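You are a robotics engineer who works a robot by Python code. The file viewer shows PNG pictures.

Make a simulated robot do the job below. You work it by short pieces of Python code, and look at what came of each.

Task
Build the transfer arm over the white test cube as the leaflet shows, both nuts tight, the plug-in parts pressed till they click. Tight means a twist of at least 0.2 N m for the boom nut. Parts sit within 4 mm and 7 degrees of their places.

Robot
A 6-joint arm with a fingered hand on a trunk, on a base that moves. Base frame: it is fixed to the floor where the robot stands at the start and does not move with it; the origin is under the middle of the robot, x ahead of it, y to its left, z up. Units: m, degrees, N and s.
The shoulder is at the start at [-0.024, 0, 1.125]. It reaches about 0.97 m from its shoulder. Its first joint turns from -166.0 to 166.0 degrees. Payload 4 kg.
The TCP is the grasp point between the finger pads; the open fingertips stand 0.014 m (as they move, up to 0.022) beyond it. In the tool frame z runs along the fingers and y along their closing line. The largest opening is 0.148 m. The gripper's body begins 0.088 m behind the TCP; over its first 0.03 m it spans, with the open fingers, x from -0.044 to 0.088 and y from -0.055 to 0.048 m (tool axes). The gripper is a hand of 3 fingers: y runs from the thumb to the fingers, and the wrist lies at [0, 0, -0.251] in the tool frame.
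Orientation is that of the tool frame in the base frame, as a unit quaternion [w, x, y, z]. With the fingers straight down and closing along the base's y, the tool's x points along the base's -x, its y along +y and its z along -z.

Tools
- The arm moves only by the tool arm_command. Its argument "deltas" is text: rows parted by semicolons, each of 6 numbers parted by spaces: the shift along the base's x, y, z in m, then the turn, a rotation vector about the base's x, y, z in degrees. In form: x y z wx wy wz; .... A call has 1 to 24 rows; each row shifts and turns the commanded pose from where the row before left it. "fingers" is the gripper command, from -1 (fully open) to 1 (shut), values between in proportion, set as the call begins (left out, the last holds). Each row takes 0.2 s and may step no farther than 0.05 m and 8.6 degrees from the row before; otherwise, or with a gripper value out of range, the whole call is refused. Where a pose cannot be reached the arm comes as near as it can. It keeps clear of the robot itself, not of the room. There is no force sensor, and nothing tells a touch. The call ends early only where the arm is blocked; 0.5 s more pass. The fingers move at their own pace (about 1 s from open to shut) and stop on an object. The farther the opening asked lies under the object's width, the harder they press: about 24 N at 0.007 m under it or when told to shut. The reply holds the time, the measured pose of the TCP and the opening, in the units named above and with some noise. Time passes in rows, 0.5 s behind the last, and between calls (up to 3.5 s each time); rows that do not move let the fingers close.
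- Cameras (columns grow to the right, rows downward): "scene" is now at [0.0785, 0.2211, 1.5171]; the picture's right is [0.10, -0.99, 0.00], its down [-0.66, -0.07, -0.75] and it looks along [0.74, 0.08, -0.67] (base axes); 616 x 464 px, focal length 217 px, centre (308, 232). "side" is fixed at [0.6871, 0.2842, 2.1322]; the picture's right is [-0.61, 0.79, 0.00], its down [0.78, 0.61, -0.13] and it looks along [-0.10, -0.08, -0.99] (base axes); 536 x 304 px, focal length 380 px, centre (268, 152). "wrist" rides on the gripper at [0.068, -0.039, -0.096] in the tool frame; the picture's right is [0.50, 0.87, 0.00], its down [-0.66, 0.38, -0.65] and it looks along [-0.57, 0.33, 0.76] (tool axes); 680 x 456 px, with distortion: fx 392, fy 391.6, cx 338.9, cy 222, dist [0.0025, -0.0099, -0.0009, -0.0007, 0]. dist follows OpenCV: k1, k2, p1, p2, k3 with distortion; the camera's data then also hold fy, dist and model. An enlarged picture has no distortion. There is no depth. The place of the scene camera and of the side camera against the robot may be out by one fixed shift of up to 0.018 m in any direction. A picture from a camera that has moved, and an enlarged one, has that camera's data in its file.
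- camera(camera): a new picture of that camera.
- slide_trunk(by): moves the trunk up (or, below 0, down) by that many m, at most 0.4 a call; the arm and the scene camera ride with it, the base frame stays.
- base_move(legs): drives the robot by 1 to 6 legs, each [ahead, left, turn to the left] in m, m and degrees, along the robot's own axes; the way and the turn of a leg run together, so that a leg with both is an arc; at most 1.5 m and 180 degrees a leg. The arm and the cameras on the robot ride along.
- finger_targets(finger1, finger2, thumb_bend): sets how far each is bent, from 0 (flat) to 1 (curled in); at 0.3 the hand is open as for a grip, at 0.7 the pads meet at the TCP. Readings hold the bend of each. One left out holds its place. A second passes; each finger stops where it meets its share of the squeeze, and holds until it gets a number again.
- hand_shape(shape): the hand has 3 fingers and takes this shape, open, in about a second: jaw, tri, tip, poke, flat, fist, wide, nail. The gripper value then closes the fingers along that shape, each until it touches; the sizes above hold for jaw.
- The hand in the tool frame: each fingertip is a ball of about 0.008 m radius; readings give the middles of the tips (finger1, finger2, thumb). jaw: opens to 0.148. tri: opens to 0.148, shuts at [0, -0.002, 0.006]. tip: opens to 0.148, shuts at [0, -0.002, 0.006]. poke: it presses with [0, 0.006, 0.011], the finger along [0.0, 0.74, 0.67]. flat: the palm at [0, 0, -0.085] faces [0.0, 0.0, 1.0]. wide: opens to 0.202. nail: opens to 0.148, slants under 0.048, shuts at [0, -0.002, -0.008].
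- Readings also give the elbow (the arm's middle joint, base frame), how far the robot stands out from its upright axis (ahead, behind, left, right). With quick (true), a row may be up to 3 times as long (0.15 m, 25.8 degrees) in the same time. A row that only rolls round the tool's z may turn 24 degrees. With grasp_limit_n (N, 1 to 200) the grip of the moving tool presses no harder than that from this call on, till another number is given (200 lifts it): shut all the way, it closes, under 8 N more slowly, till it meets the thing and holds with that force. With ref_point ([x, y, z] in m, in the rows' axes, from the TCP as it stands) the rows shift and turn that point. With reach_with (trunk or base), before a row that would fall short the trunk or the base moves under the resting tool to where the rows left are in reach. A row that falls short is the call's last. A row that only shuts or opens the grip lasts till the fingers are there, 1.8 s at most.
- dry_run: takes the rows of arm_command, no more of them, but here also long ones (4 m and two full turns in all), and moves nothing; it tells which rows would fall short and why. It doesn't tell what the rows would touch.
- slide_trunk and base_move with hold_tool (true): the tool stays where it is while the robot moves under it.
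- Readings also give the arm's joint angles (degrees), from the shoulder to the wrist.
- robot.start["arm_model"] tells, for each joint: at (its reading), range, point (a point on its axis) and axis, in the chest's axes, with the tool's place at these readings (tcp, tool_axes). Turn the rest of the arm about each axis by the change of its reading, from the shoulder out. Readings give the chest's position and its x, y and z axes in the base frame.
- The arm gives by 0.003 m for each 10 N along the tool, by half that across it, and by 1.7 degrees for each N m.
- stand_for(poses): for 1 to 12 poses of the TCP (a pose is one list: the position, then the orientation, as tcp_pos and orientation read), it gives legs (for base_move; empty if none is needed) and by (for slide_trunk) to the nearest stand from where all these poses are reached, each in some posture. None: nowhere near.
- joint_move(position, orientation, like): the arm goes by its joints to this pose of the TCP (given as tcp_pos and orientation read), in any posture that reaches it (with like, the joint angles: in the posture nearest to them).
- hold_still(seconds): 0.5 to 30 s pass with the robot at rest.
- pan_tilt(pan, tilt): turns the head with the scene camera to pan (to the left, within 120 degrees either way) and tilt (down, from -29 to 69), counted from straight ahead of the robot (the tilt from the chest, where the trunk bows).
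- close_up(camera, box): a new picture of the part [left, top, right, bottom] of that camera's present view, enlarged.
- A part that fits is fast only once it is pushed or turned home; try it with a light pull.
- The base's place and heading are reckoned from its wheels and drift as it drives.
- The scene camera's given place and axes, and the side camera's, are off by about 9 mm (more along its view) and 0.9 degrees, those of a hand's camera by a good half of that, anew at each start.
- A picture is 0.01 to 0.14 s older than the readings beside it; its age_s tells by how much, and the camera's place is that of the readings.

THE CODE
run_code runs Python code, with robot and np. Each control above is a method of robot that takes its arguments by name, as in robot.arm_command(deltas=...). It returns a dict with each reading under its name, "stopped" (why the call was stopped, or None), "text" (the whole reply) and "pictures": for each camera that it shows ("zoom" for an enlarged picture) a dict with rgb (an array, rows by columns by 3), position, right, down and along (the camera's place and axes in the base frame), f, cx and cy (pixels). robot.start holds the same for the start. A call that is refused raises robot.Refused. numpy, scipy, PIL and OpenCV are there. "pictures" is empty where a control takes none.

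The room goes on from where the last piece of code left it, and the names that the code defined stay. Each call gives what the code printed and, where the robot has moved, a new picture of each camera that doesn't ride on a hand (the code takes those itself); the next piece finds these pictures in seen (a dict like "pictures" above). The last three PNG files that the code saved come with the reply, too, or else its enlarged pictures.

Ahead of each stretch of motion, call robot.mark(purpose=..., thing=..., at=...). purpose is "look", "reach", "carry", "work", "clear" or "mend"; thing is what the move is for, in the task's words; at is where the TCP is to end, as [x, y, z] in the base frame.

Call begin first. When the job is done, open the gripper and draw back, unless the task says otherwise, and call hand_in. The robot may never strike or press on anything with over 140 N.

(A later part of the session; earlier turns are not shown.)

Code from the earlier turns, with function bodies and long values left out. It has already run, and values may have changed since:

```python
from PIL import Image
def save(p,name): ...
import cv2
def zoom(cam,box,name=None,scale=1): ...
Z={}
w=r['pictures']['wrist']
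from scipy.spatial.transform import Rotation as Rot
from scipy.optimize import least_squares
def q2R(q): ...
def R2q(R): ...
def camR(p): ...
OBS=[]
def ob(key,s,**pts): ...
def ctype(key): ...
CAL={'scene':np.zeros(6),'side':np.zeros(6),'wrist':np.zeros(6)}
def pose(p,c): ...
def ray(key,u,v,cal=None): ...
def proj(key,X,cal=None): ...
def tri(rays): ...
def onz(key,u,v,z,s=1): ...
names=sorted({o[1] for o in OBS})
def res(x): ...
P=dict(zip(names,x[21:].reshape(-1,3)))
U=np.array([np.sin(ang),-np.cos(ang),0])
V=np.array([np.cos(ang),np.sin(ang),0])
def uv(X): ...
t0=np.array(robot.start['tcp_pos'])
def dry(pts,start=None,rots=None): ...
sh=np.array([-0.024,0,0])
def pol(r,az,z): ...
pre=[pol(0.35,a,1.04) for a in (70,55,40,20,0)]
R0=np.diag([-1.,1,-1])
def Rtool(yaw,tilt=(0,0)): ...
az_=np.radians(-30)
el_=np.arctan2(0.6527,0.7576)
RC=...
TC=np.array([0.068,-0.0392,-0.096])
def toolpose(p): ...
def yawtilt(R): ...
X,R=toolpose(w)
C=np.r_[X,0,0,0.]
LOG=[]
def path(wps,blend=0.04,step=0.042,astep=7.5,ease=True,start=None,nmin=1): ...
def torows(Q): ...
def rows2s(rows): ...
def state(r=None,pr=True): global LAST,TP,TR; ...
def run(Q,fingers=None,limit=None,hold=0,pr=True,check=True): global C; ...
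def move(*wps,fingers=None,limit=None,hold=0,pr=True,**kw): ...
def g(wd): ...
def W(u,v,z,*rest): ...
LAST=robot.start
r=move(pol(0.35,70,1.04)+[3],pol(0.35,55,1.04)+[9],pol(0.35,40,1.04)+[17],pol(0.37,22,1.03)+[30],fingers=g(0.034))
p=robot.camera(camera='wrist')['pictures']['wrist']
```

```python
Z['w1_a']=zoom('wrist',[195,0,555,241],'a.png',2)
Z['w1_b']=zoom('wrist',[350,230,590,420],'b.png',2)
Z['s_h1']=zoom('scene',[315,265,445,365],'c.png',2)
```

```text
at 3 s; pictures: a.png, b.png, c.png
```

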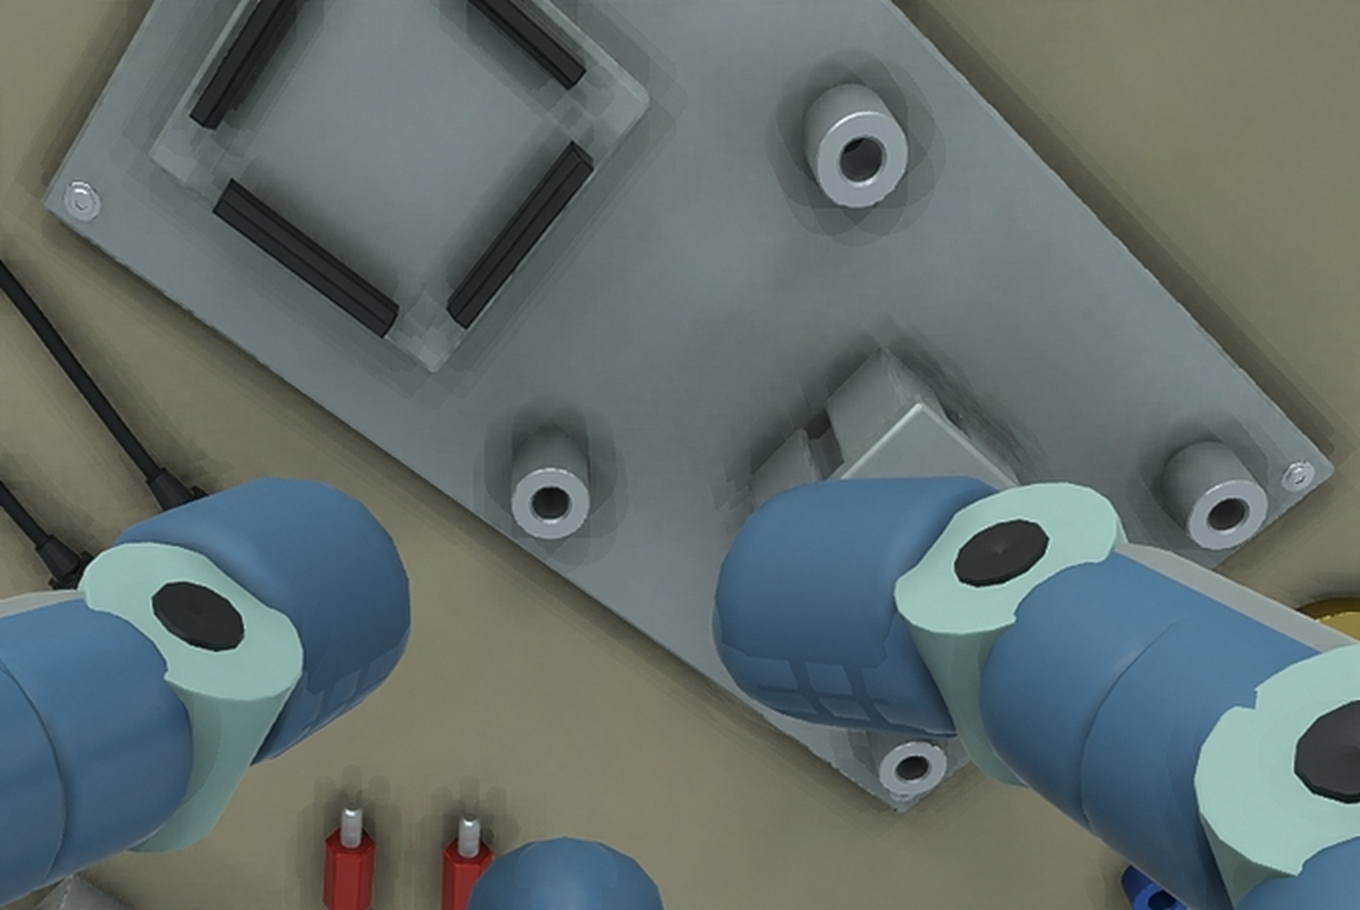

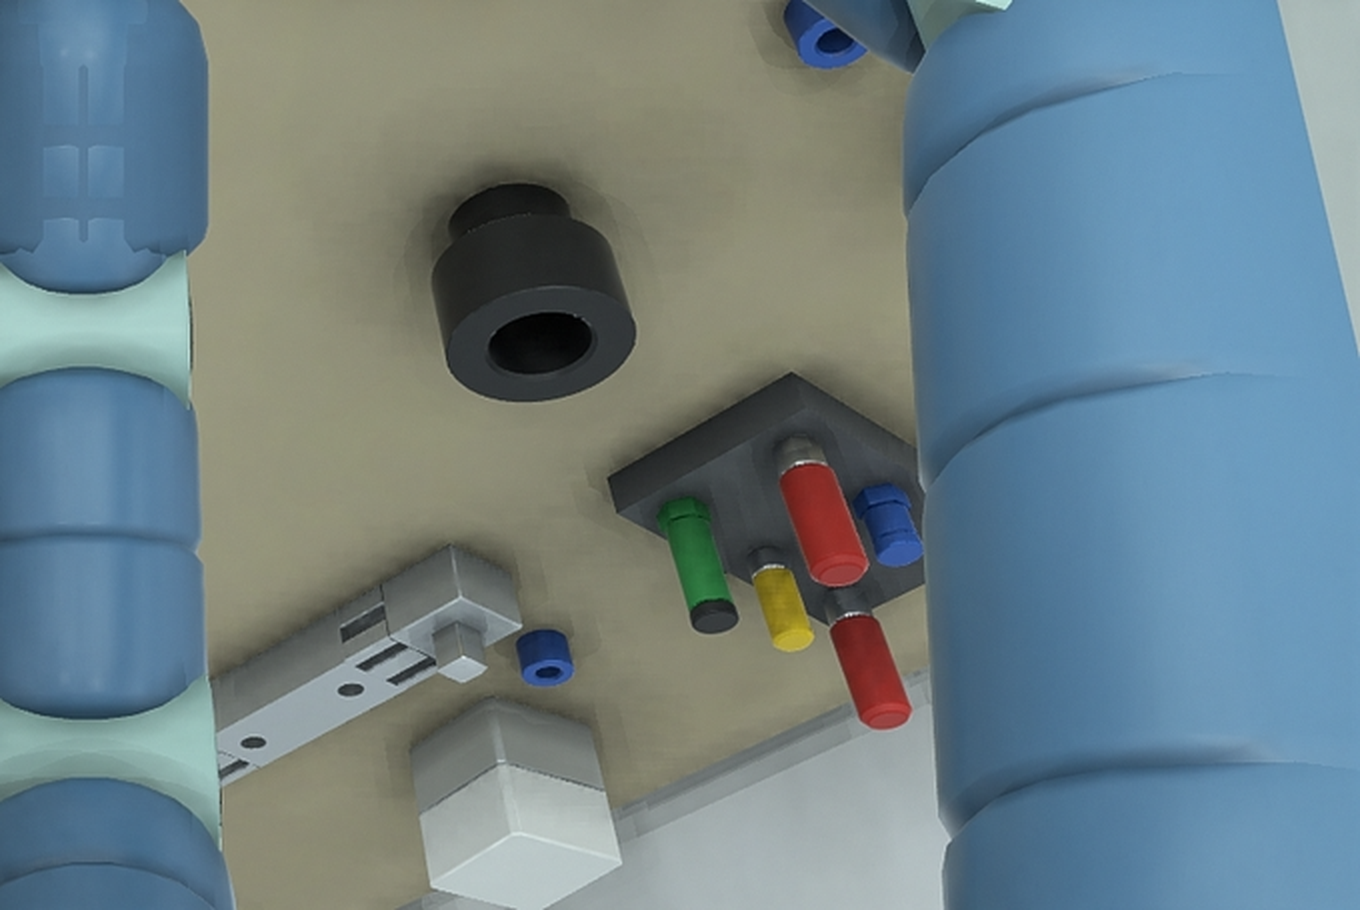

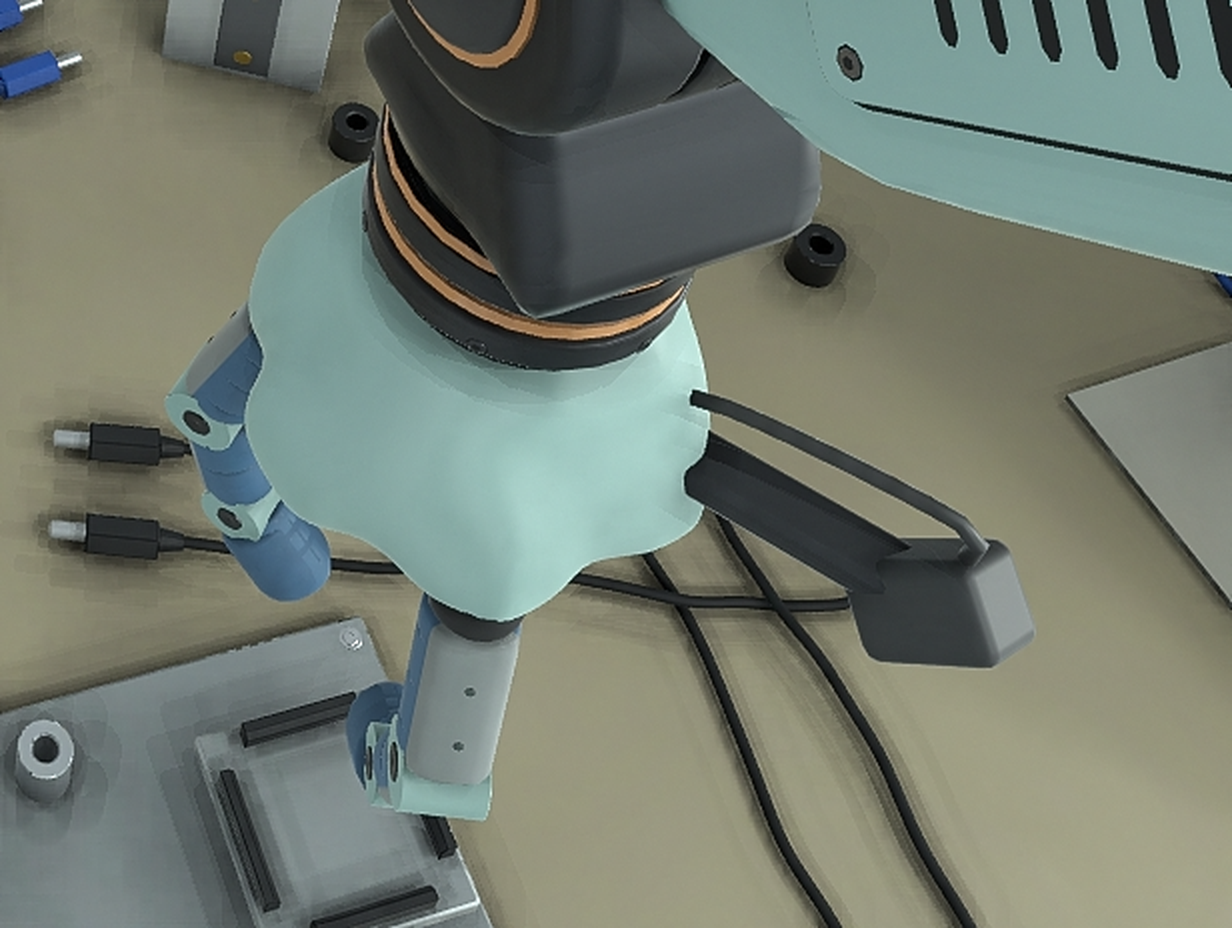

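```python
Z['w1_c']=zoom('wrist',[0,130,340,400],'a.png',2)
Z['d_r3']=zoom('side',[260,0,420,100],'b.png',2.5)
```

```text
at 3 s; pictures: a.png, b.png
```

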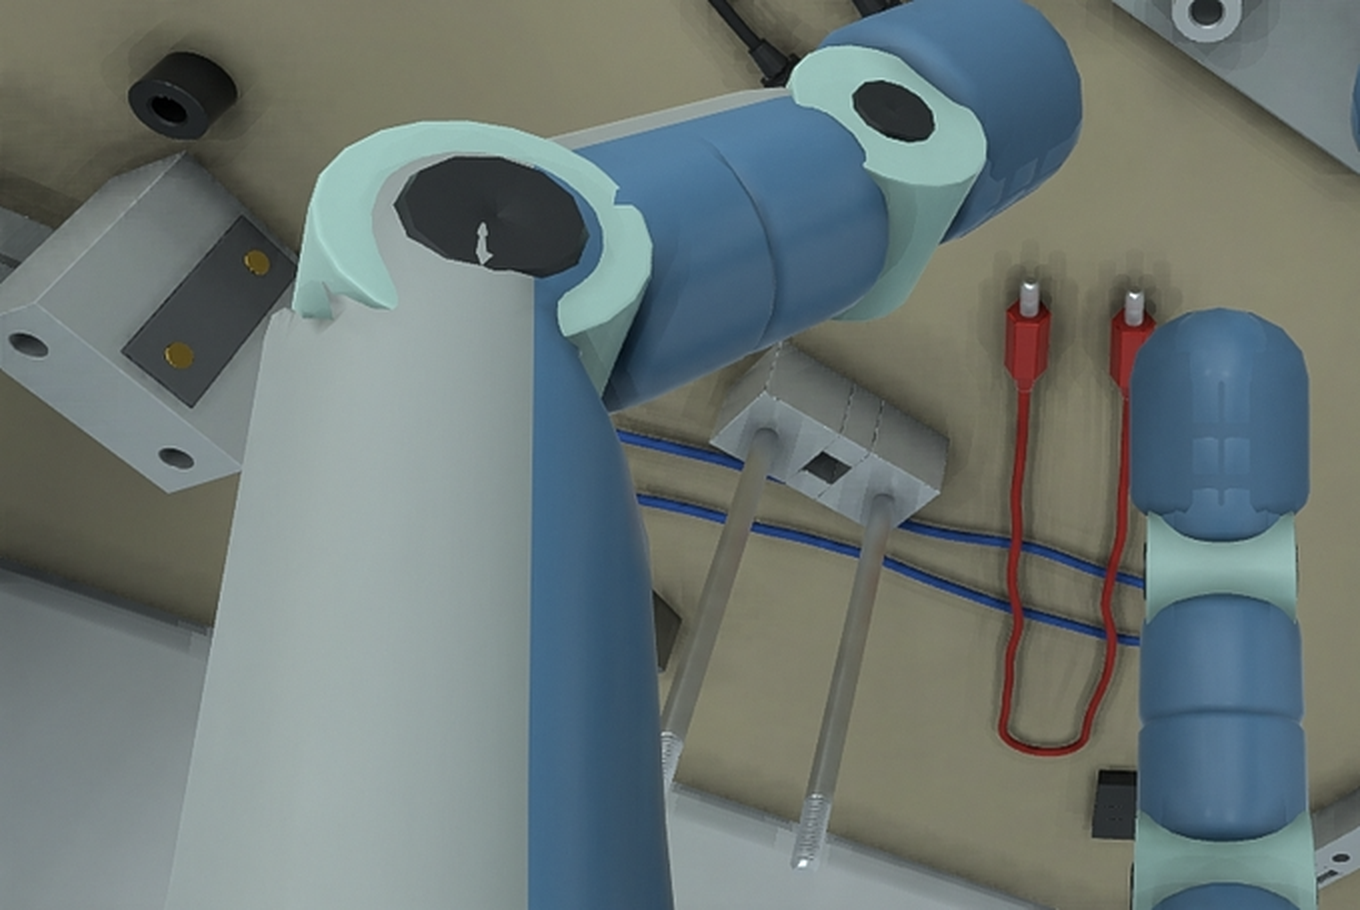

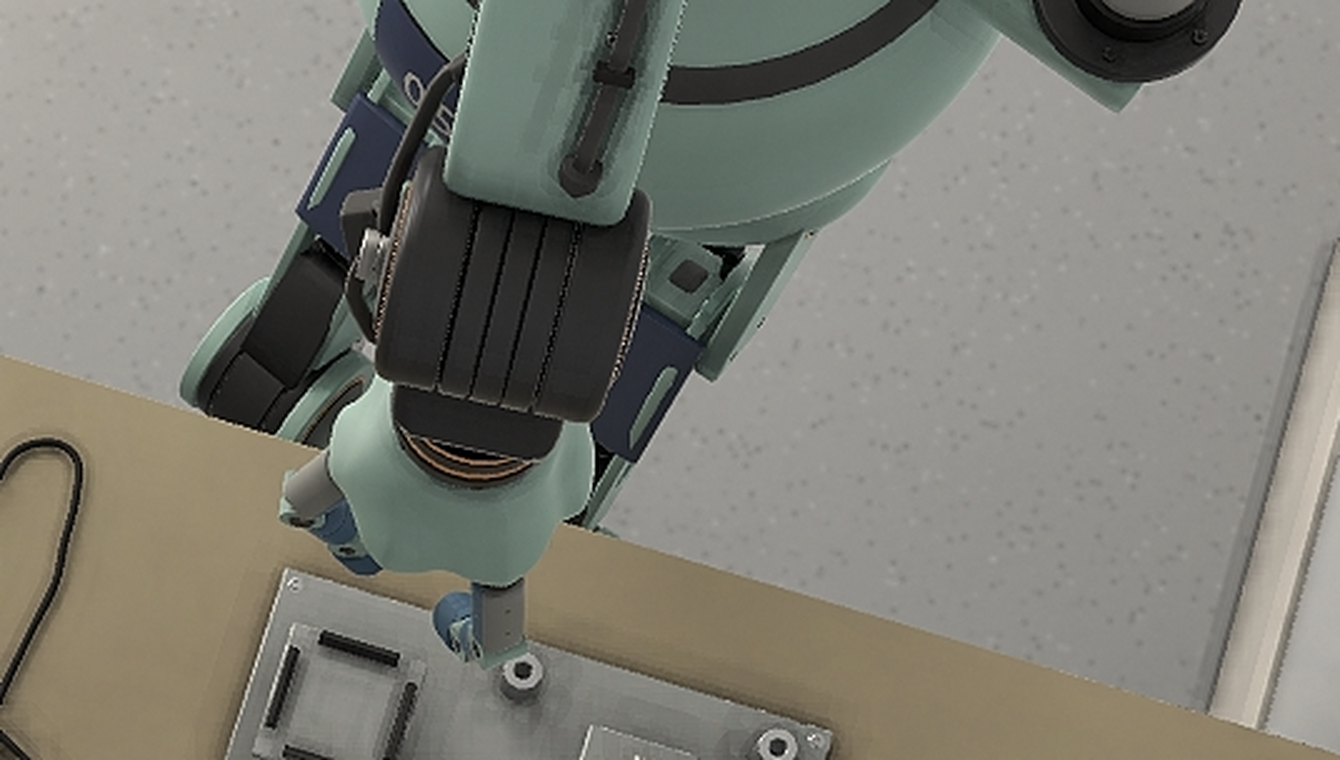

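```python
ob('w1_a',2,cBR=(81,201),sFR=(862,160),sBR=(550,503),sFL=(1227,514),cFL=(1297,475),sBL=(912,767))
ob('w1_b',2,bush=(541,343),red1=(841,569),bplug=(901,551),green=(714,618),yel2=(794,639),red2=(886,716),blueB=(548,672),peg=(463,669),h1=(350,690),h2=(253,743),blueA=(835,41))
ob('w1_c',2,blk1=(169,109),sl2=(28,345),sl1=(176,458),rblock=(826,467),rod1=(801,863))
ob('s_far',2,rod1=(138,249))
MID=[('w1_c',1221/2,420/2),('w1_c',1222/2,575/2),('w1_c',1222/2,760/2),('w0_b',413/2,520/2),('w0_b',416/2,620/2),('w0_b',423/2,880/2)]
SYM=[(('w1_a',198/2,616/2),('w1_a',1002/2,552/2))]
GRP=[['sFL','sFR','sBL','sBR'],['cFL','cFR','cBL','cBR'],['nut1','nut2'],['blueA','blueB'],['blk1','blk2'],['h1','h2','h3'],['red1','red2'],['yel1','yel2'],['sl1','sl2']]
def tray_(key,u,v,c=None):
    c=CAL['wrist'] if c is None else c; p=Z[key] if isinstance(key,str) else key
    o=TC+RC@c[:3]; d=RC@Rot.from_rotvec(c[3:]).as_matrix()@np.array([(u-p['cx'])/p['f'],(v-p['cy'])/p['f'],1]); return o,d/np.linalg.norm(d)
def tproj(key,X,c=None):
    c=CAL['wrist'] if c is None else c; p=Z[key] if isinstance(key,str) else key
    x=(np.asarray(X)-(TC+RC@c[:3]))@(RC@Rot.from_rotvec(c[3:]).as_matrix())
    return np.stack([p['cx']+p['f']*x[...,0]/x[...,2],p['cy']+p['f']*x[...,1]/x[...,2]],-1)
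NM=RC[:,0]
def BA(sigw=(0.0002,0.03)):
    global P,names
    names=sorted({o[1] for o in OBS}); stops=sorted({o[0].split('_')[0] for o in OBS if o[0][0]=='w'})
    P0={n:tri([ray(k,u,v) for k,nn,u,v in OBS if nn==n]) for n in names}
    ns=len(stops)
    def res(x):
        cal={'scene':x[:6],'side':x[6:12],'wrist':x[12:18]}; sh=x[18:21]; dw=x[21:21+6*ns].reshape(-1,6)
        P=dict(zip(names,x[21+6*ns:].reshape(-1,3)))
        r=[]
        for k,n,u,v in OBS:
            if k[0]=='w': r+=list((proj(k,P[n],{'wrist':cal['wrist']+dw[stops.index(k.split('_')[0])]})-[u,v])/0.4)
            else: r+=list((proj(k,P[n]-sh,cal)-[u,v])/0.4)
        r+=list(x[:3]/[.005,.005,.008])+list(x[3:6]/np.radians(.55))+list(x[6:9]/[.005,.005,.008])+list(x[9:12]/np.radians(.55))+list(x[12:15]/.003)+list(x[15:18]/np.radians(.3))+list(sh/.008)
        r+=list(dw[:,:3].ravel()/sigw[0])+list(dw[:,3:].ravel()/np.radians(sigw[1]))
        for grp in GRP:
            zs=np.array([P[g][2] for g in grp]); r+=list((zs-zs.mean())/.0002)
        for k,u,v in MID:
            o,d=tray_(k,u,v,cal['wrist']); r.append((o+d*0.135)@NM/0.0002)
        for a,b in SYM:
            o,d=tray_(*a,cal['wrist']); o2,d2=tray_(*b,cal['wrist']); M=np.eye(3)-2*np.outer(NM,NM); o2=M@o2; d2=M@d2
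            r.append(np.linalg.norm(np.cross((o+d*0.105)-o2,d2))/0.0005)
        return np.array(r)
    x0=np.r_[np.zeros(21+6*ns),np.concatenate([P0[n] for n in names])]
    s=least_squares(res,x0,x_scale=0.01); x=s.x
    print('rms',np.sqrt(np.mean(s.fun[:2*len(OBS)]**2))*.4,'tail',np.round(s.fun[-8:],1))
    cov=np.linalg.pinv(s.jac.T@s.jac); print(x[:21].reshape(-1,3)); print('sd wrist',np.sqrt(np.diag(cov))[12:18]); print('dw',x[21:21+6*ns].reshape(-1,6)*1e3)
    P=dict(zip(names,x[21+6*ns:].reshape(-1,3)))
    for k,c in (('scene',x[:6]),('side',x[6:12])):
        key={'scene':'s_base','side':'d_base'}[k]
        CAL[k]=np.r_[c[:3]+camR(Z[key]).T@x[18:21],c[3:]]
    CAL['wrist']=x[12:18].copy()
    e=s.fun[:2*len(OBS)].reshape(-1,2)*.4
    for o,ee in zip(OBS,e):
        if np.linalg.norm(ee)>1.0: print('  big',o[:2],ee)
BA()
for n in names: print(n,uv(P[n]))
from PIL import ImageDraw
def overlay(key,curves,name,s=2,tool=False,crop=None):
    p=Z[key]; im=Image.fromarray(p['rgb']).resize((int(p['rgb'].shape[1]*s),int(p['rgb'].shape[0]*s)),Image.LANCZOS); d=ImageDraw.Draw(im)
    for cv in curves:
        col='red'
        if isinstance(cv,tuple): cv,col=cv
        q=(tproj if tool else proj)(key,np.array(cv))*s-0.5
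        d.line([tuple(a) for a in q],fill=col,width=1)
    if crop: im=im.crop(crop)
    im.save(name)
def circ(c,r,n=(0,0,1),N=72):
    n=np.array(n,float); n/=np.linalg.norm(n); a=np.cross(n,[0,1,0.01]); a/=np.linalg.norm(a); b=np.cross(n,a); t=np.linspace(0,2*np.pi,N+1)
    return np.array(c)+r*(np.outer(np.cos(t),a)+np.outer(np.sin(t),b))
Z['w1_t']=zoom('wrist',[220,110,470,300])
tips=[[0.0245*np.cos(np.radians(a)),0.0245*np.sin(np.radians(a)),0.0058] for a in (30,150,270)]
oc=TC+RC@CAL['wrist'][:3]
overlay('w1_t',[circ(t,0.008,np.array(t)-oc) for t in tips]+[[[0,0,-0.02],[0,0,0.04]]],'a.png',tool=True)
```

```text
rms 0.25515677039335144 tail [ 0.3  0.3  0.6  0.1 -3.2 -2.2 -0.2 10.5]
[[-0.0036  0.0045  0.0122]
 [ 0.0172  0.0139 -0.0106]
 [-0.0034  0.0008 -0.0079]
 [ 0.0055 -0.0055 -0.0085]
 [-0.0027  0.0017 -0.0001]
 [-0.0069  0.0035 -0.0005]
 [ 0.0082  0.0043 -0.009 ]]
sd wrist [0.0002 0.0028 0.0027 0.0011 0.0012 0.0013]
dw [[-0.031   0.1023 -0.1743 -0.5082  0.0241  0.0726]
 [ 0.0103 -0.0946  0.1737  0.4394 -0.0678  0.0492]]
blk1 [0.1296 0.6245 0.813 ]
blk2 [0.2847 0.5236 0.813 ]
blueA [-0.3051  0.407   0.8086]
blueB [-0.4829  0.6493  0.8086]
bplug [-0.4771  0.513   0.8291]
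bush [-0.3049  0.5065  0.8386]
cBL [-0.2142  0.4286  0.8056]
cBR [0.0429 0.4291 0.8057]
cFL [-0.2137  0.3031  0.8055]
cFR [0.0431 0.3037 0.8056]
cw [-0.0689  0.7854  0.8241]
green [-0.4355  0.5553  0.8463]
h1 [-0.4254  0.6891  0.8174]
h2 [-0.4252  0.7368  0.8174]
h3 [-0.4252  0.7857  0.8174]
nut1 [-0.5228  0.3483  0.8185]
nut2 [-0.5348  0.4414  0.8186]
peg [-0.4253  0.6408  0.8297]
plate [-0.3366  0.7787  0.8053]
rblock [-0.0816  0.6312  0.8234]
red1 [-0.4359  0.5134  0.8504]
red2 [-0.5195  0.5555  0.8504]
ring [-0.425   0.8504  0.8172]
rod1 [-0.1058  0.6359  0.9538]
sBL [-0.1952  0.4136  0.8248]
sBR [-0.0718  0.4139  0.8247]
sFL [-0.1951  0.3178  0.8248]
sFR [-0.0717  0.3182  0.8248]
shaft [-0.1334  0.3662  0.8855]
sl1 [0.0839 0.6949 0.8678]
sl2 [0.125  0.6703 0.868 ]
stem [-0.3679  0.4002  0.9456]
washer [-0.2758  0.3317  0.8045]
yel1 [-0.5195  0.5134  0.8387]
yel2 [-0.4773  0.5553  0.8389]
at 3 s; pictures: a.png
```

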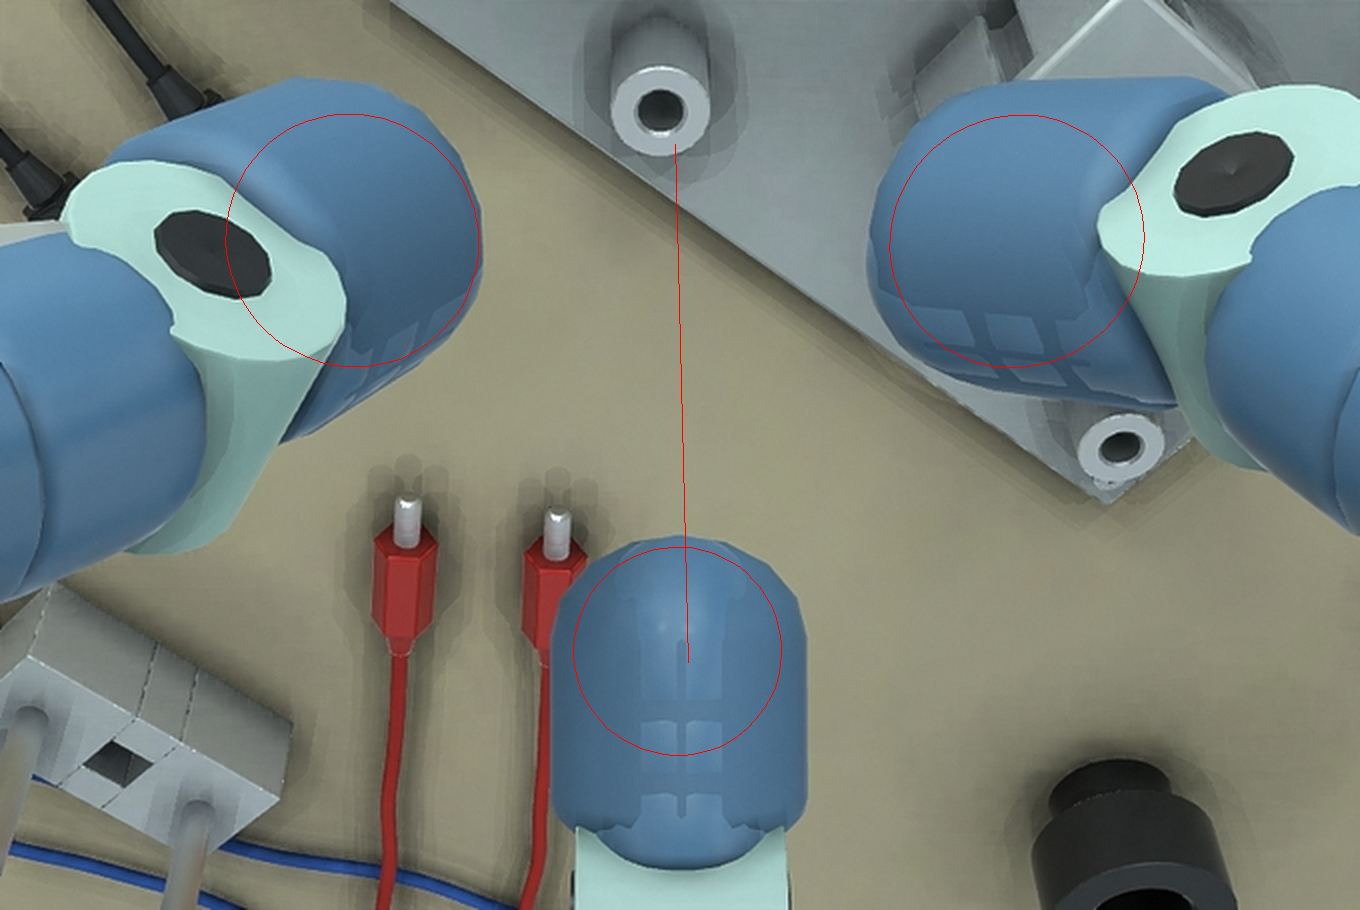

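```python
SYM=[]
MID.append(('w1_t',675/2,255/2))
BA()
for n in ['sFL','red1','shaft','cw','blk2','cFL']: print(n,uv(P[n]))
print('floor/skirting',uv(onz('d_r3',1210,700,0,2.5)),uv(onz('d_r3',1330,290,0,2.5)),'skirt top',uv(onz('d_r3',1265,725,0.08,2.5)))
for zz in (0.798,): print('bench left',uv(onz('d_mid',1130,755,zz,2.5)),uv(onz('d_mid',1278,157,zz,2.5)),'back',uv(onz('d_boom',300,655,zz,2.5)))
# room corner line seen by scene camera
for q in ((0,24),(160,260)):
    o,d=ray('s_full',*q); print(uv(o),uv(d))
for r_,z in ((0.29,0.87),(0.28,0.87),(0.27,0.87),(0.26,0.87),(0.715,0.815),(0.72,0.815),(0.725,0.815),(0.715,0.87),(0.28,1.0),(0.28,1.1),(0.28,1.2),(0.33,1.2)):
    print(r_,z,dry([pol(0.37,20,z),pol(r_,-20,z)],start=C[:3])[:120])
```

```text
rms 0.254538319425984 tail [ 0.3  1.3  1.6  1.  -2.2 -1.3  0.6 -0.9]
[[-0.0038  0.0047  0.0118]
 [ 0.017   0.0146 -0.0097]
 [-0.0039  0.0007 -0.0085]
 [ 0.0055 -0.0052 -0.0074]
 [-0.0024  0.0011 -0.0006]
 [-0.0069  0.003   0.0006]
 [ 0.008   0.0037 -0.0087]]
sd wrist [0.0002 0.0028 0.0027 0.0011 0.0012 0.0012]
dw [[-0.008   0.1517 -0.1455 -0.5657  0.0707 -0.0168]
 [ 0.0184 -0.1469  0.1426  0.4969 -0.0216 -0.0105]]
sFL [-0.195   0.3171  0.8244]
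red1 [-0.4359  0.5132  0.8502]
shaft [-0.1332  0.3655  0.8851]
cw [-0.0682  0.785   0.8237]
blk2 [0.2854 0.5226 0.8125]
cFL [-0.2137  0.3024  0.8052]
floor/skirting [-0.6091 -0.0924  0.    ] [-0.6146 -0.4372  0.    ] skirt top [-0.63   -0.0545  0.08  ]
bench left [-0.6055  0.4687  0.798 ] [-0.6044  0.232   0.798 ] back [-0.3394  0.9072  0.798 ]
[-0.1817  0.1671  1.497 ] [-0.5103  0.8597  0.0237]
[-0.1817  0.1671  1.497 ] [-0.387   0.6764 -0.6267]
0.29 0.87 every row is in reach
0.28 0.87 every row is in reach
0.27 0.87 would fall short: row 2 (row 2: joint 3 at its end (1 is at the shoulder); short by 0.036 m and 0.0 degrees; the last po
0.26 0.87 would fall short: row 2 (row 2: joint 3 at its end (1 is at the shoulder); short by 0.072 m and 0.0 degrees; the last po
0.715 0.815 every row is in reach
0.72 0.815 every row is in reach
0.725 0.815 would fall short: row 2 (row 2: the arm is stretched; short by 0.005 m and 0.0 degrees; no clear posture reaches the las
0.715 0.87 every row is in reach
0.28 1.0 every row is in reach
0.28 1.1 every row is in reach
0.28 1.2 every row is in reach
0.33 1.2 every row is in reach
at 3 s; pictures: scene, side
```

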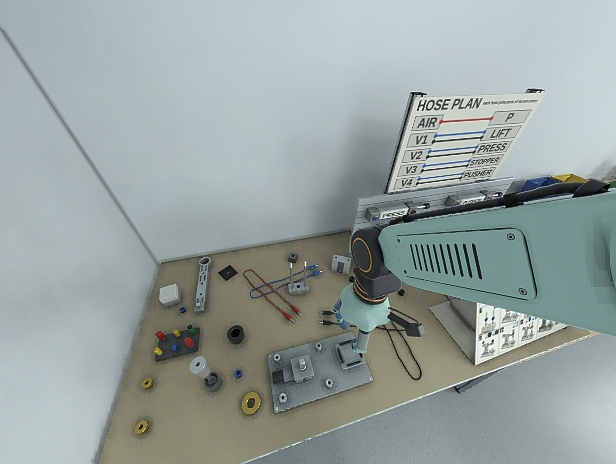

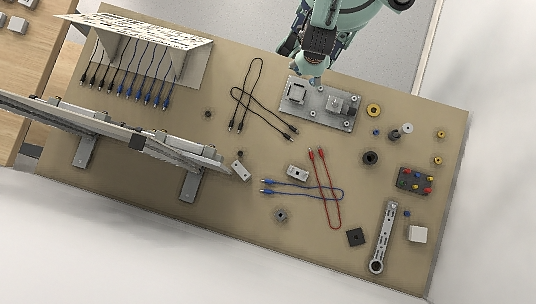

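```python
def base(legs):
    global C,LAST
    e=TP-C[:3]; y0,_=yawtilt(TR); h0=LAST['robot x, y, heading'][2]
    r=robot.base_move(legs=legs); print(r['text']); LAST=r
    p=robot.camera(camera='wrist')['pictures']['wrist']; X,R=toolpose(p); y1,_=yawtilt(R)
    dy=(y1-y0+180)%360-180; Rz=Rot.from_euler('z',dy,degrees=True).as_matrix()
    C[:3]=X-Rz@e; C[3]+=dy; C[4:]=Rz[:2,:2]@C[4:]; state(r); print('turn',dy,'origin uv',uv(np.r_[r['robot x, y, heading'][:2],0]))
robot.mark(purpose='reach',thing='red plug-in part',at=[0.324,0.592,0.84])
base([[0.005,0.256,20.8]])
p=robot.camera(camera='wrist')['pictures']['wrist']; save(p,'a.png'); Z['w2']=p
```

```text
clock: 5.3
tcp_pos: [0.2103, 0.5, 1.0302]
orientation: [-0.003, -0.425, 0.905, 0.001]
width: 0.0336
shape: jaw
bend: [0.61, 0.61, 0.61]
fingertips: [[0.022, 0.0118, 0.0059], [-0.0212, 0.0129, 0.0064], [-0.0001, -0.0252, 0.0059]]
joint angles: [-23.1, 1.6, 0.0, 124.5, -3.8, 47.2, -94.4]
elbow: [0.017, 0.3034, 1.4873]
trunk travel left (down, up): [-0.275, 0.042]
robot x, y, heading: [-0.0455, 0.2578, 20.5]
stands out: [0.379, 0.278, 0.332, 0.26]
chest position: [-0.0942, 0.2397, 1.1297]
chest axes: [[0.9295, 0.3443, -0.1321], [-0.3475, 0.9377, -0.0012], [0.1235, 0.047, 0.9912]]
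head pan, tilt: [6.0, 41.8]
t=5.3 tcp [0.2094 0.5009 1.0312] err mm [ 0.85 -0.75  1.76] yaw 50.24 (50.27) tilt [0.05 0.27] w 0.0336 stop None
turn 20.27439693732805 origin uv [-0.2572  0.049   0.    ]
at 5 s; pictures: scene, side, a.png
```

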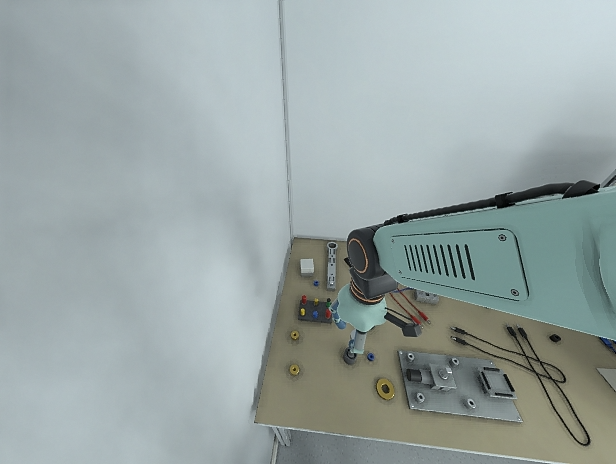

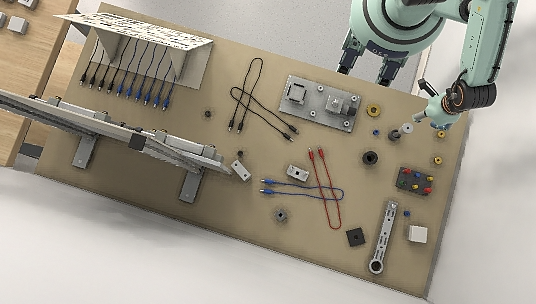

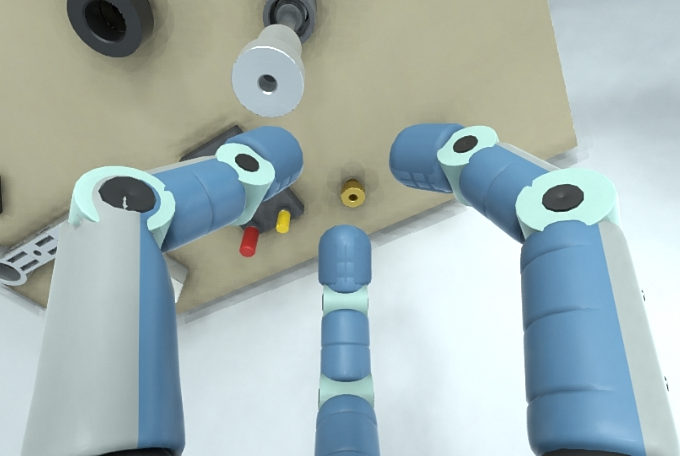

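```python
from scipy.ndimage import map_coordinates, gaussian_filter
for k,p in Z.items():
    p.setdefault('cam',ctype(k)); p.setdefault('stand',0); p.setdefault('stop',k.split('_')[0])
Z['w2']['stand']=1
STAND=1; TS={0:np.zeros(3),1:np.zeros(3)}; CAL['scene0']=CAL['scene'].copy(); CAL['scene1']=CAL['scene'].copy()
PIV=np.array([0.29,0.26,0])
def Tmat(t): return Rot.from_euler('z',t[2]).as_matrix()
def o2w(X,t=None):
    t=TS[STAND] if t is None else t; return Tmat(t)@(np.asarray(X)-PIV)+PIV+[t[0],t[1],0]
def w2o(X,t=None):
    t=TS[STAND] if t is None else t; return Tmat(t).T@(np.asarray(X)-PIV-[t[0],t[1],0])+PIV
def wpose(p,cal=None,ts=None,dw=0):
    cal=cal or CAL; ts=ts or TS
    if '_R' not in p: p['_R']=camR(p)
    c=cal[{'wrist':'wrist','side':'side','scene':'scene%d'%p['stand']}[p['cam']]]+dw
    o=np.array(p['position'])+p['_R']@c[:3]; R=p['_R']@Rot.from_rotvec(c[3:]).as_matrix()
    if p['cam']=='wrist': t=ts[p['stand']]; return o2w(o,t),Tmat(t)@R
    return o,R
def _p(key): return Z[key] if isinstance(key,str) else key
def ray(key,u,v,cal=None,ts=None):
    p=_p(key); o,R=wpose(p,cal,ts); d=R@np.array([(u-p['cx'])/p['f'],(v-p['cy'])/p['f'],1]); return o,d/np.linalg.norm(d)
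def proj(key,X,cal=None,ts=None,dw=0):
    p=_p(key); o,R=wpose(p,cal,ts,dw); x=(np.asarray(X)-o)@R
    return np.stack([p['cx']+p['f']*x[...,0]/x[...,2],p['cy']+p['f']*x[...,1]/x[...,2]],-1)
def zoom(cam,box,name=None,scale=2):
    p=robot.close_up(camera=cam,box=[float(b) for b in box])['pictures']['zoom']; p.update(cam=cam,stand=STAND,stop='t%.1f'%LAST['clock'])
    if name: show(p,name,scale)
    return p
def show(p,name,scale=2):
    im=Image.fromarray(_p(p)['rgb']); im.resize((int(im.width*scale),int(im.height*scale)),Image.LANCZOS).save(name)
def full(cam):
    p=robot.camera(camera=cam)['pictures'][cam]; p.update(cam=cam,stand=STAND,stop='t%.1f'%LAST['clock']); return p
def look(cam,X,half,name=None,scale=2,f=None):
    f=f or full(cam); o,R=wpose(f); q=proj(f,X); H,Wd=f['rgb'].shape[:2]
    hv=max(half*f['f']/((np.asarray(X)-o)@R[:,2]),H/14); hu=hv*Wd/H
    hv=min(hv,H/2); hu=min(hu,Wd/2)
    cu=np.clip(q[0],hu,Wd-hu); cv_=np.clip(q[1],hv,H-hv)
    return zoom(cam,[cu-hu,cv_-hv,cu+hu,cv_+hv],name,scale)
def ortho(key,X,half,n=300,A=None,B=None):
    A=U if A is None else A; B=V if B is None else B
    t=(np.arange(n)+.5)/n*2*half-half; G=np.asarray(X)+t[None,:,None]*A-t[:,None,None]*B
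    q=proj(key,G).astype(np.float32)-0.5
    return cv2.remap(_p(key)['rgb'],q[...,0],q[...,1],cv2.INTER_CUBIC)
def fitcirc(key,X,radii,search=0.003,arc=None):
    p=_p(key); X=np.array(X,float)
    if '_g' not in p: p['_g']=gaussian_filter(np.sqrt(p['rgb'].astype(float)+5),(0.6,0.6,0))
    o,R=wpose(p); pix=((X-o)@R[:,2])/p['f']; h=max(pix*0.9,0.00008)
    th=np.radians(np.linspace(0,360,72,endpoint=False) if arc is None else np.linspace(arc[0],arc[1],48)); E=np.outer(np.cos(th),U)+np.outer(np.sin(th),V)
    def score(Cs,rs):
        tot=0
        for r in rs:
            v=[]
            for rr in (r-h,r+h):
                q=proj(p,Cs[:,None,:]+rr*E[None])-0.5
                v.append(np.stack([map_coordinates(p['_g'][...,c],[q[...,1],q[...,0]],order=1,mode='nearest') for c in range(3)],-1))
            dd=np.linalg.norm(v[0]-v[1],axis=-1); tot=tot+(dd**0.6).mean(1)
        return tot
    c=X.copy(); rs=list(radii); rng=search
    for it in range(3):
        m=int(np.clip(rng/h,4,16)) if it==0 else 4
        t=np.linspace(-rng,rng,2*m+1); Cs=(c+t[:,None,None]*U+t[None,:,None]*V).reshape(-1,3)
        sc=score(Cs,rs); c=Cs[sc.argmax()]; rng=rng/m*1.0
        for i in range(len(rs)):
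            cand=radii[i]+np.linspace(-1,1,21)*max(0.0004,pix*0.6); rs[i]=cand[np.argmax([score(c[None],[r])[0] for r in cand])]
    return c,rs
def patch(key,X,half,circles=(),n=300,label='',grid=0.005,gain=1):
    a=ortho(key,X,half,n); 
    if gain!=1: a=(255*(a/255.)**(1/gain)).astype(np.uint8)
    im=Image.fromarray(a); d=ImageDraw.Draw(im); k=n/(2*half)
    for t in np.arange(-int(half/grid),int(half/grid)+1)*grid:
        L=12 if abs(t)<1e-9 else 6
        d.line([(n/2+t*k,0),(n/2+t*k,L)],fill='yellow'); d.line([(0,n/2+t*k),(L,n/2+t*k)],fill='yellow')
    for c,r in circles:
        x=n/2+(c-X)@U*k; y=n/2-(c-X)@V*k
        for a0 in range(0,360,30): d.arc([x-r*k,y-r*k,x+r*k,y+r*k],a0,a0+15,fill='red')
        d.line([(x-3,y),(x+3,y)],fill='red'); d.line([(x,y-3),(x,y+3)],fill='red')
    d.text((14,n-12),label,fill='yellow'); return im
def montage(ims,name,cols=4):
    w_=max(i.width for i in ims); h_=max(i.height for i in ims); M=Image.new('RGB',(w_*min(cols,len(ims)),h_*((len(ims)+cols-1)//cols)))
    for i,im in enumerate(ims): M.paste(im,((i%cols)*w_,(i//cols)*h_))
    M.save(name)
ims=[]
for k,n,rs in (('w1_a','sFR',[.004,.009]),('w1_a','sBR',[.004,.009]),('w0_a','washer',[.010,.0225]),('w0_a','blueA',[.0045,.010]),('w1_b','bush',[.0115,.022]),('w0_b','nut1',[.0045,.0125]),('s_mid','stem',[.004,.0175]),('w1_c','blk1',[.0045,.010]),('w1_b','red1',[.0075]),('s_rack','yel1',[.006]),('s_rack','green',[.007]),('s_rack','bplug',[.007]),('d_boom','ring',[.0165,.0235]),('s_boom','h1',[.0045]),('s_boom','h3',[.004]),('w1_c','sl2',[.0045])):
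    c,r=fitcirc(k,P[n],rs,0.001); print(n,np.round(np.array(r)*1e3,2),np.round(uv(c-P[n])*1e3,2))
    ims.append(patch(k,P[n],max(0.0125,rs[-1]*1.2),[(c,rr) for rr in r],label=n))
montage(ims,'a.png')
```

```text
sFR [4.16 8.92] [-0.23  0.16  0.  ]
sBR [4.2  8.96] [-0.33  0.25  0.  ]
washer [10.24 22.7 ] [0.   0.08 0.  ]
blueA [4.3 9.6] [-0.08 -0.62  0.  ]
bush [11.9 22.4] [-1.   -0.69  0.  ]
nut1 [ 4.26 12.1 ] [ 0.11 -0.2   0.  ]
stem [ 4.24 17.1 ] [ 0.22 -0.31  0.  ]
blk1 [ 4.22 10.  ] [-0.05  0.78  0.  ]
red1 [7.9] [-0.77  0.56  0.  ]
yel1 [6.24] [0.5 0.  0. ]
green [6.84] [-0.31  0.53  0.  ]
bplug [6.92] [-0.31  0.55  0.  ]
ring [16.92 23.82] [0.02 0.02 0.  ]
h1 [4.42] [ 0.16 -0.42  0.  ]
h3 [4.12] [ 0.06 -0.45  0.  ]
sl2 [4.34] [-0.16  0.72  0.  ]
at 5 s; pictures: a.png
```

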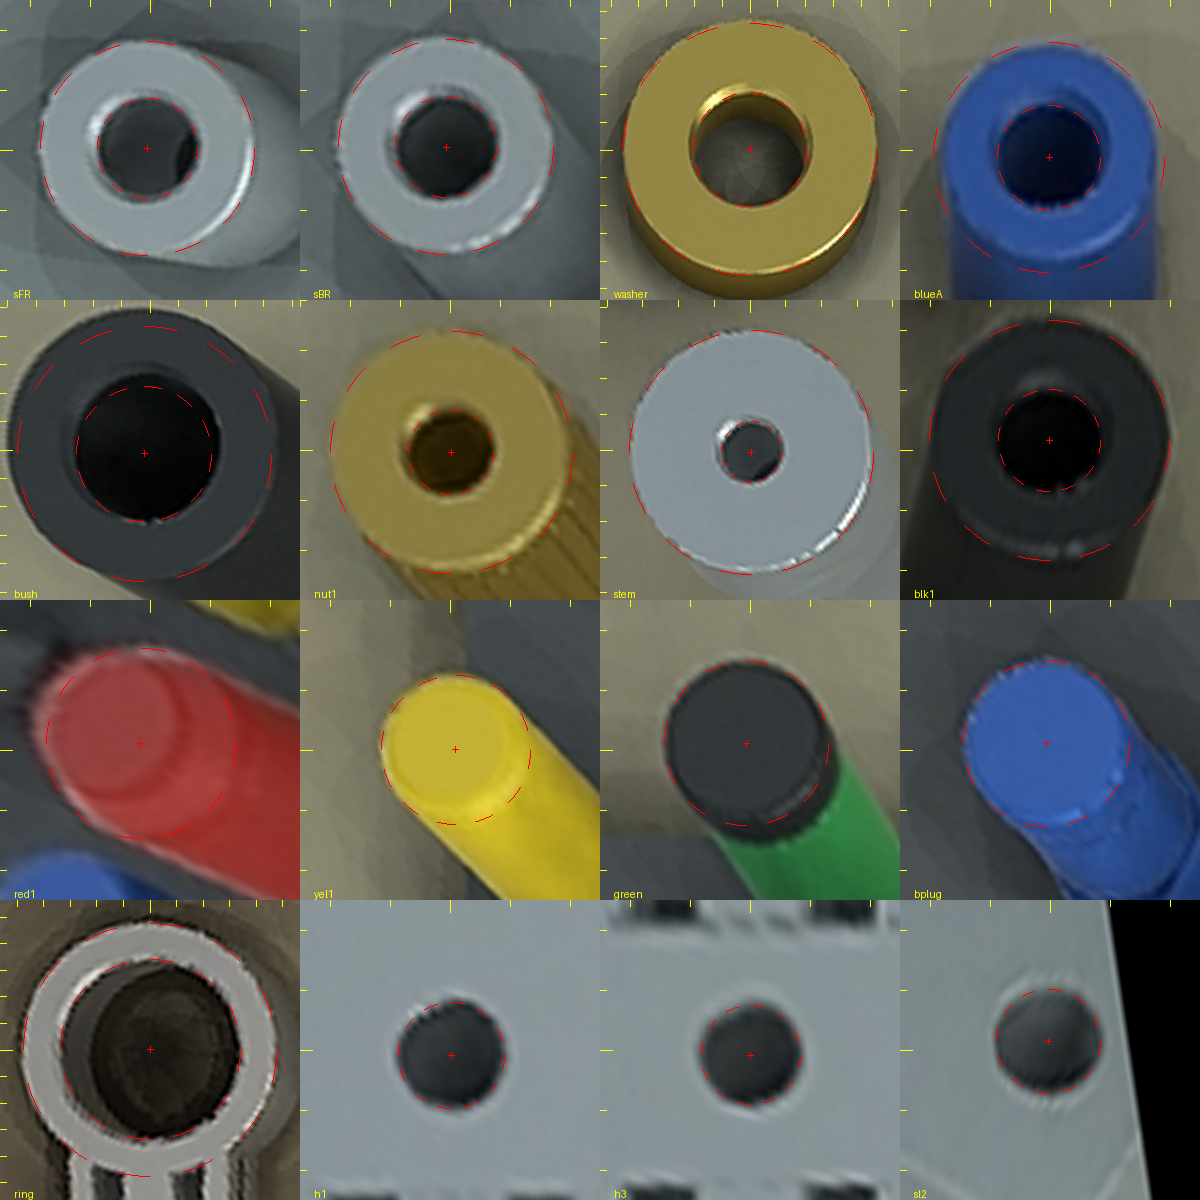

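```python
RAD={'sFL':[.00415,.00895],'sFR':[.00415,.00895],'sBL':[.00415,.00895],'sBR':[.00415,.00895],'washer':[.0102,.0228],'blueA':[.0043,.009],'blueB':[.0043,.009],'bush':[.0128,.0237],'nut1':[.00425,.012],'nut2':[.00425,.012],'stem':[.0042,.017],'blk1':[.0042,.01],'blk2':[.0042,.01],'ring':[.0169,.0238],'h1':[.0044],'h2':[.0044],'h3':[.0041],'sl1':[.0043],'sl2':[.0043]}
def autoobs(cam,ns,tag,search=0.004,half=0.04,name='a.png',add=True,guess=None):
    f=full(cam); ims=[]; out={}
    for n in ns:
        X=(guess or {}).get(n,P.get(n)); key='%s_%s'%(tag,n); Z[key]=look(cam,X,half if cam!='wrist' else RAD[n][-1]*1.5+search,f=f)
        c,r=fitcirc(key,X,RAD[n],search); q=proj(key,c); out[n]=c
        print(n,'d(u,v) mm',np.round(uv(c-X)*1e3,2)[:2],'r',np.round(np.array(r)*1e3,2))
        if add:
            OBS[:]=[o for o in OBS if o[0]!=key]; OBS.append((key,n,q[0],q[1]))
        ims.append(patch(key,X,RAD[n][-1]*1.2+search,[(c,rr) for rr in r],label=tag+' '+n))
    if name: montage(ims,name)
    return out
autoobs('scene',['sFL','sFR','sBL','sBR','washer','blueA','blueB','nut1','nut2','ring','h1','blk2'],'sA',search=0.012)
autoobs('wrist',['stem','nut2','bush'],'w2',search=0.008,name='b.png')
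```

```text
sFL d(u,v) mm [-8.02 -1.27] r [4.15 8.95]
sFR d(u,v) mm [-7.92 -1.92] r [4.15 8.91]
sBL d(u,v) mm [-7.64 -1.36] r [4.15 8.91]
sBR d(u,v) mm [-7.45 -1.83] r [4.11 8.91]
washer d(u,v) mm [-7.87 -0.56] r [10.2  22.88]
blueA d(u,v) mm [-7.55 -1.08] r [4.46 8.96]
blueB d(u,v) mm [-6.47  0.19] r [4.34 8.92]
nut1 d(u,v) mm [-7.78 -0.14] r [ 4.41 11.88]
nut2 d(u,v) mm [-7.36 -0.09] r [ 4.45 11.84]
ring d(u,v) mm [-5.95 -0.28] r [16.82 23.92]
h1 d(u,v) mm [-6.42 -0.14] r [4.36]
blk2 d(u,v) mm [-6.7  -3.47] r [ 4.24 10.  ]
stem d(u,v) mm [-3.75  1.31] r [ 4.12 16.92]
nut2 d(u,v) mm [-4.19  2.  ] r [ 4.29 11.88]
bush d(u,v) mm [-3.53  0.84] r [12.96 24.1 ]
at 5 s; pictures: a.png, b.png
```

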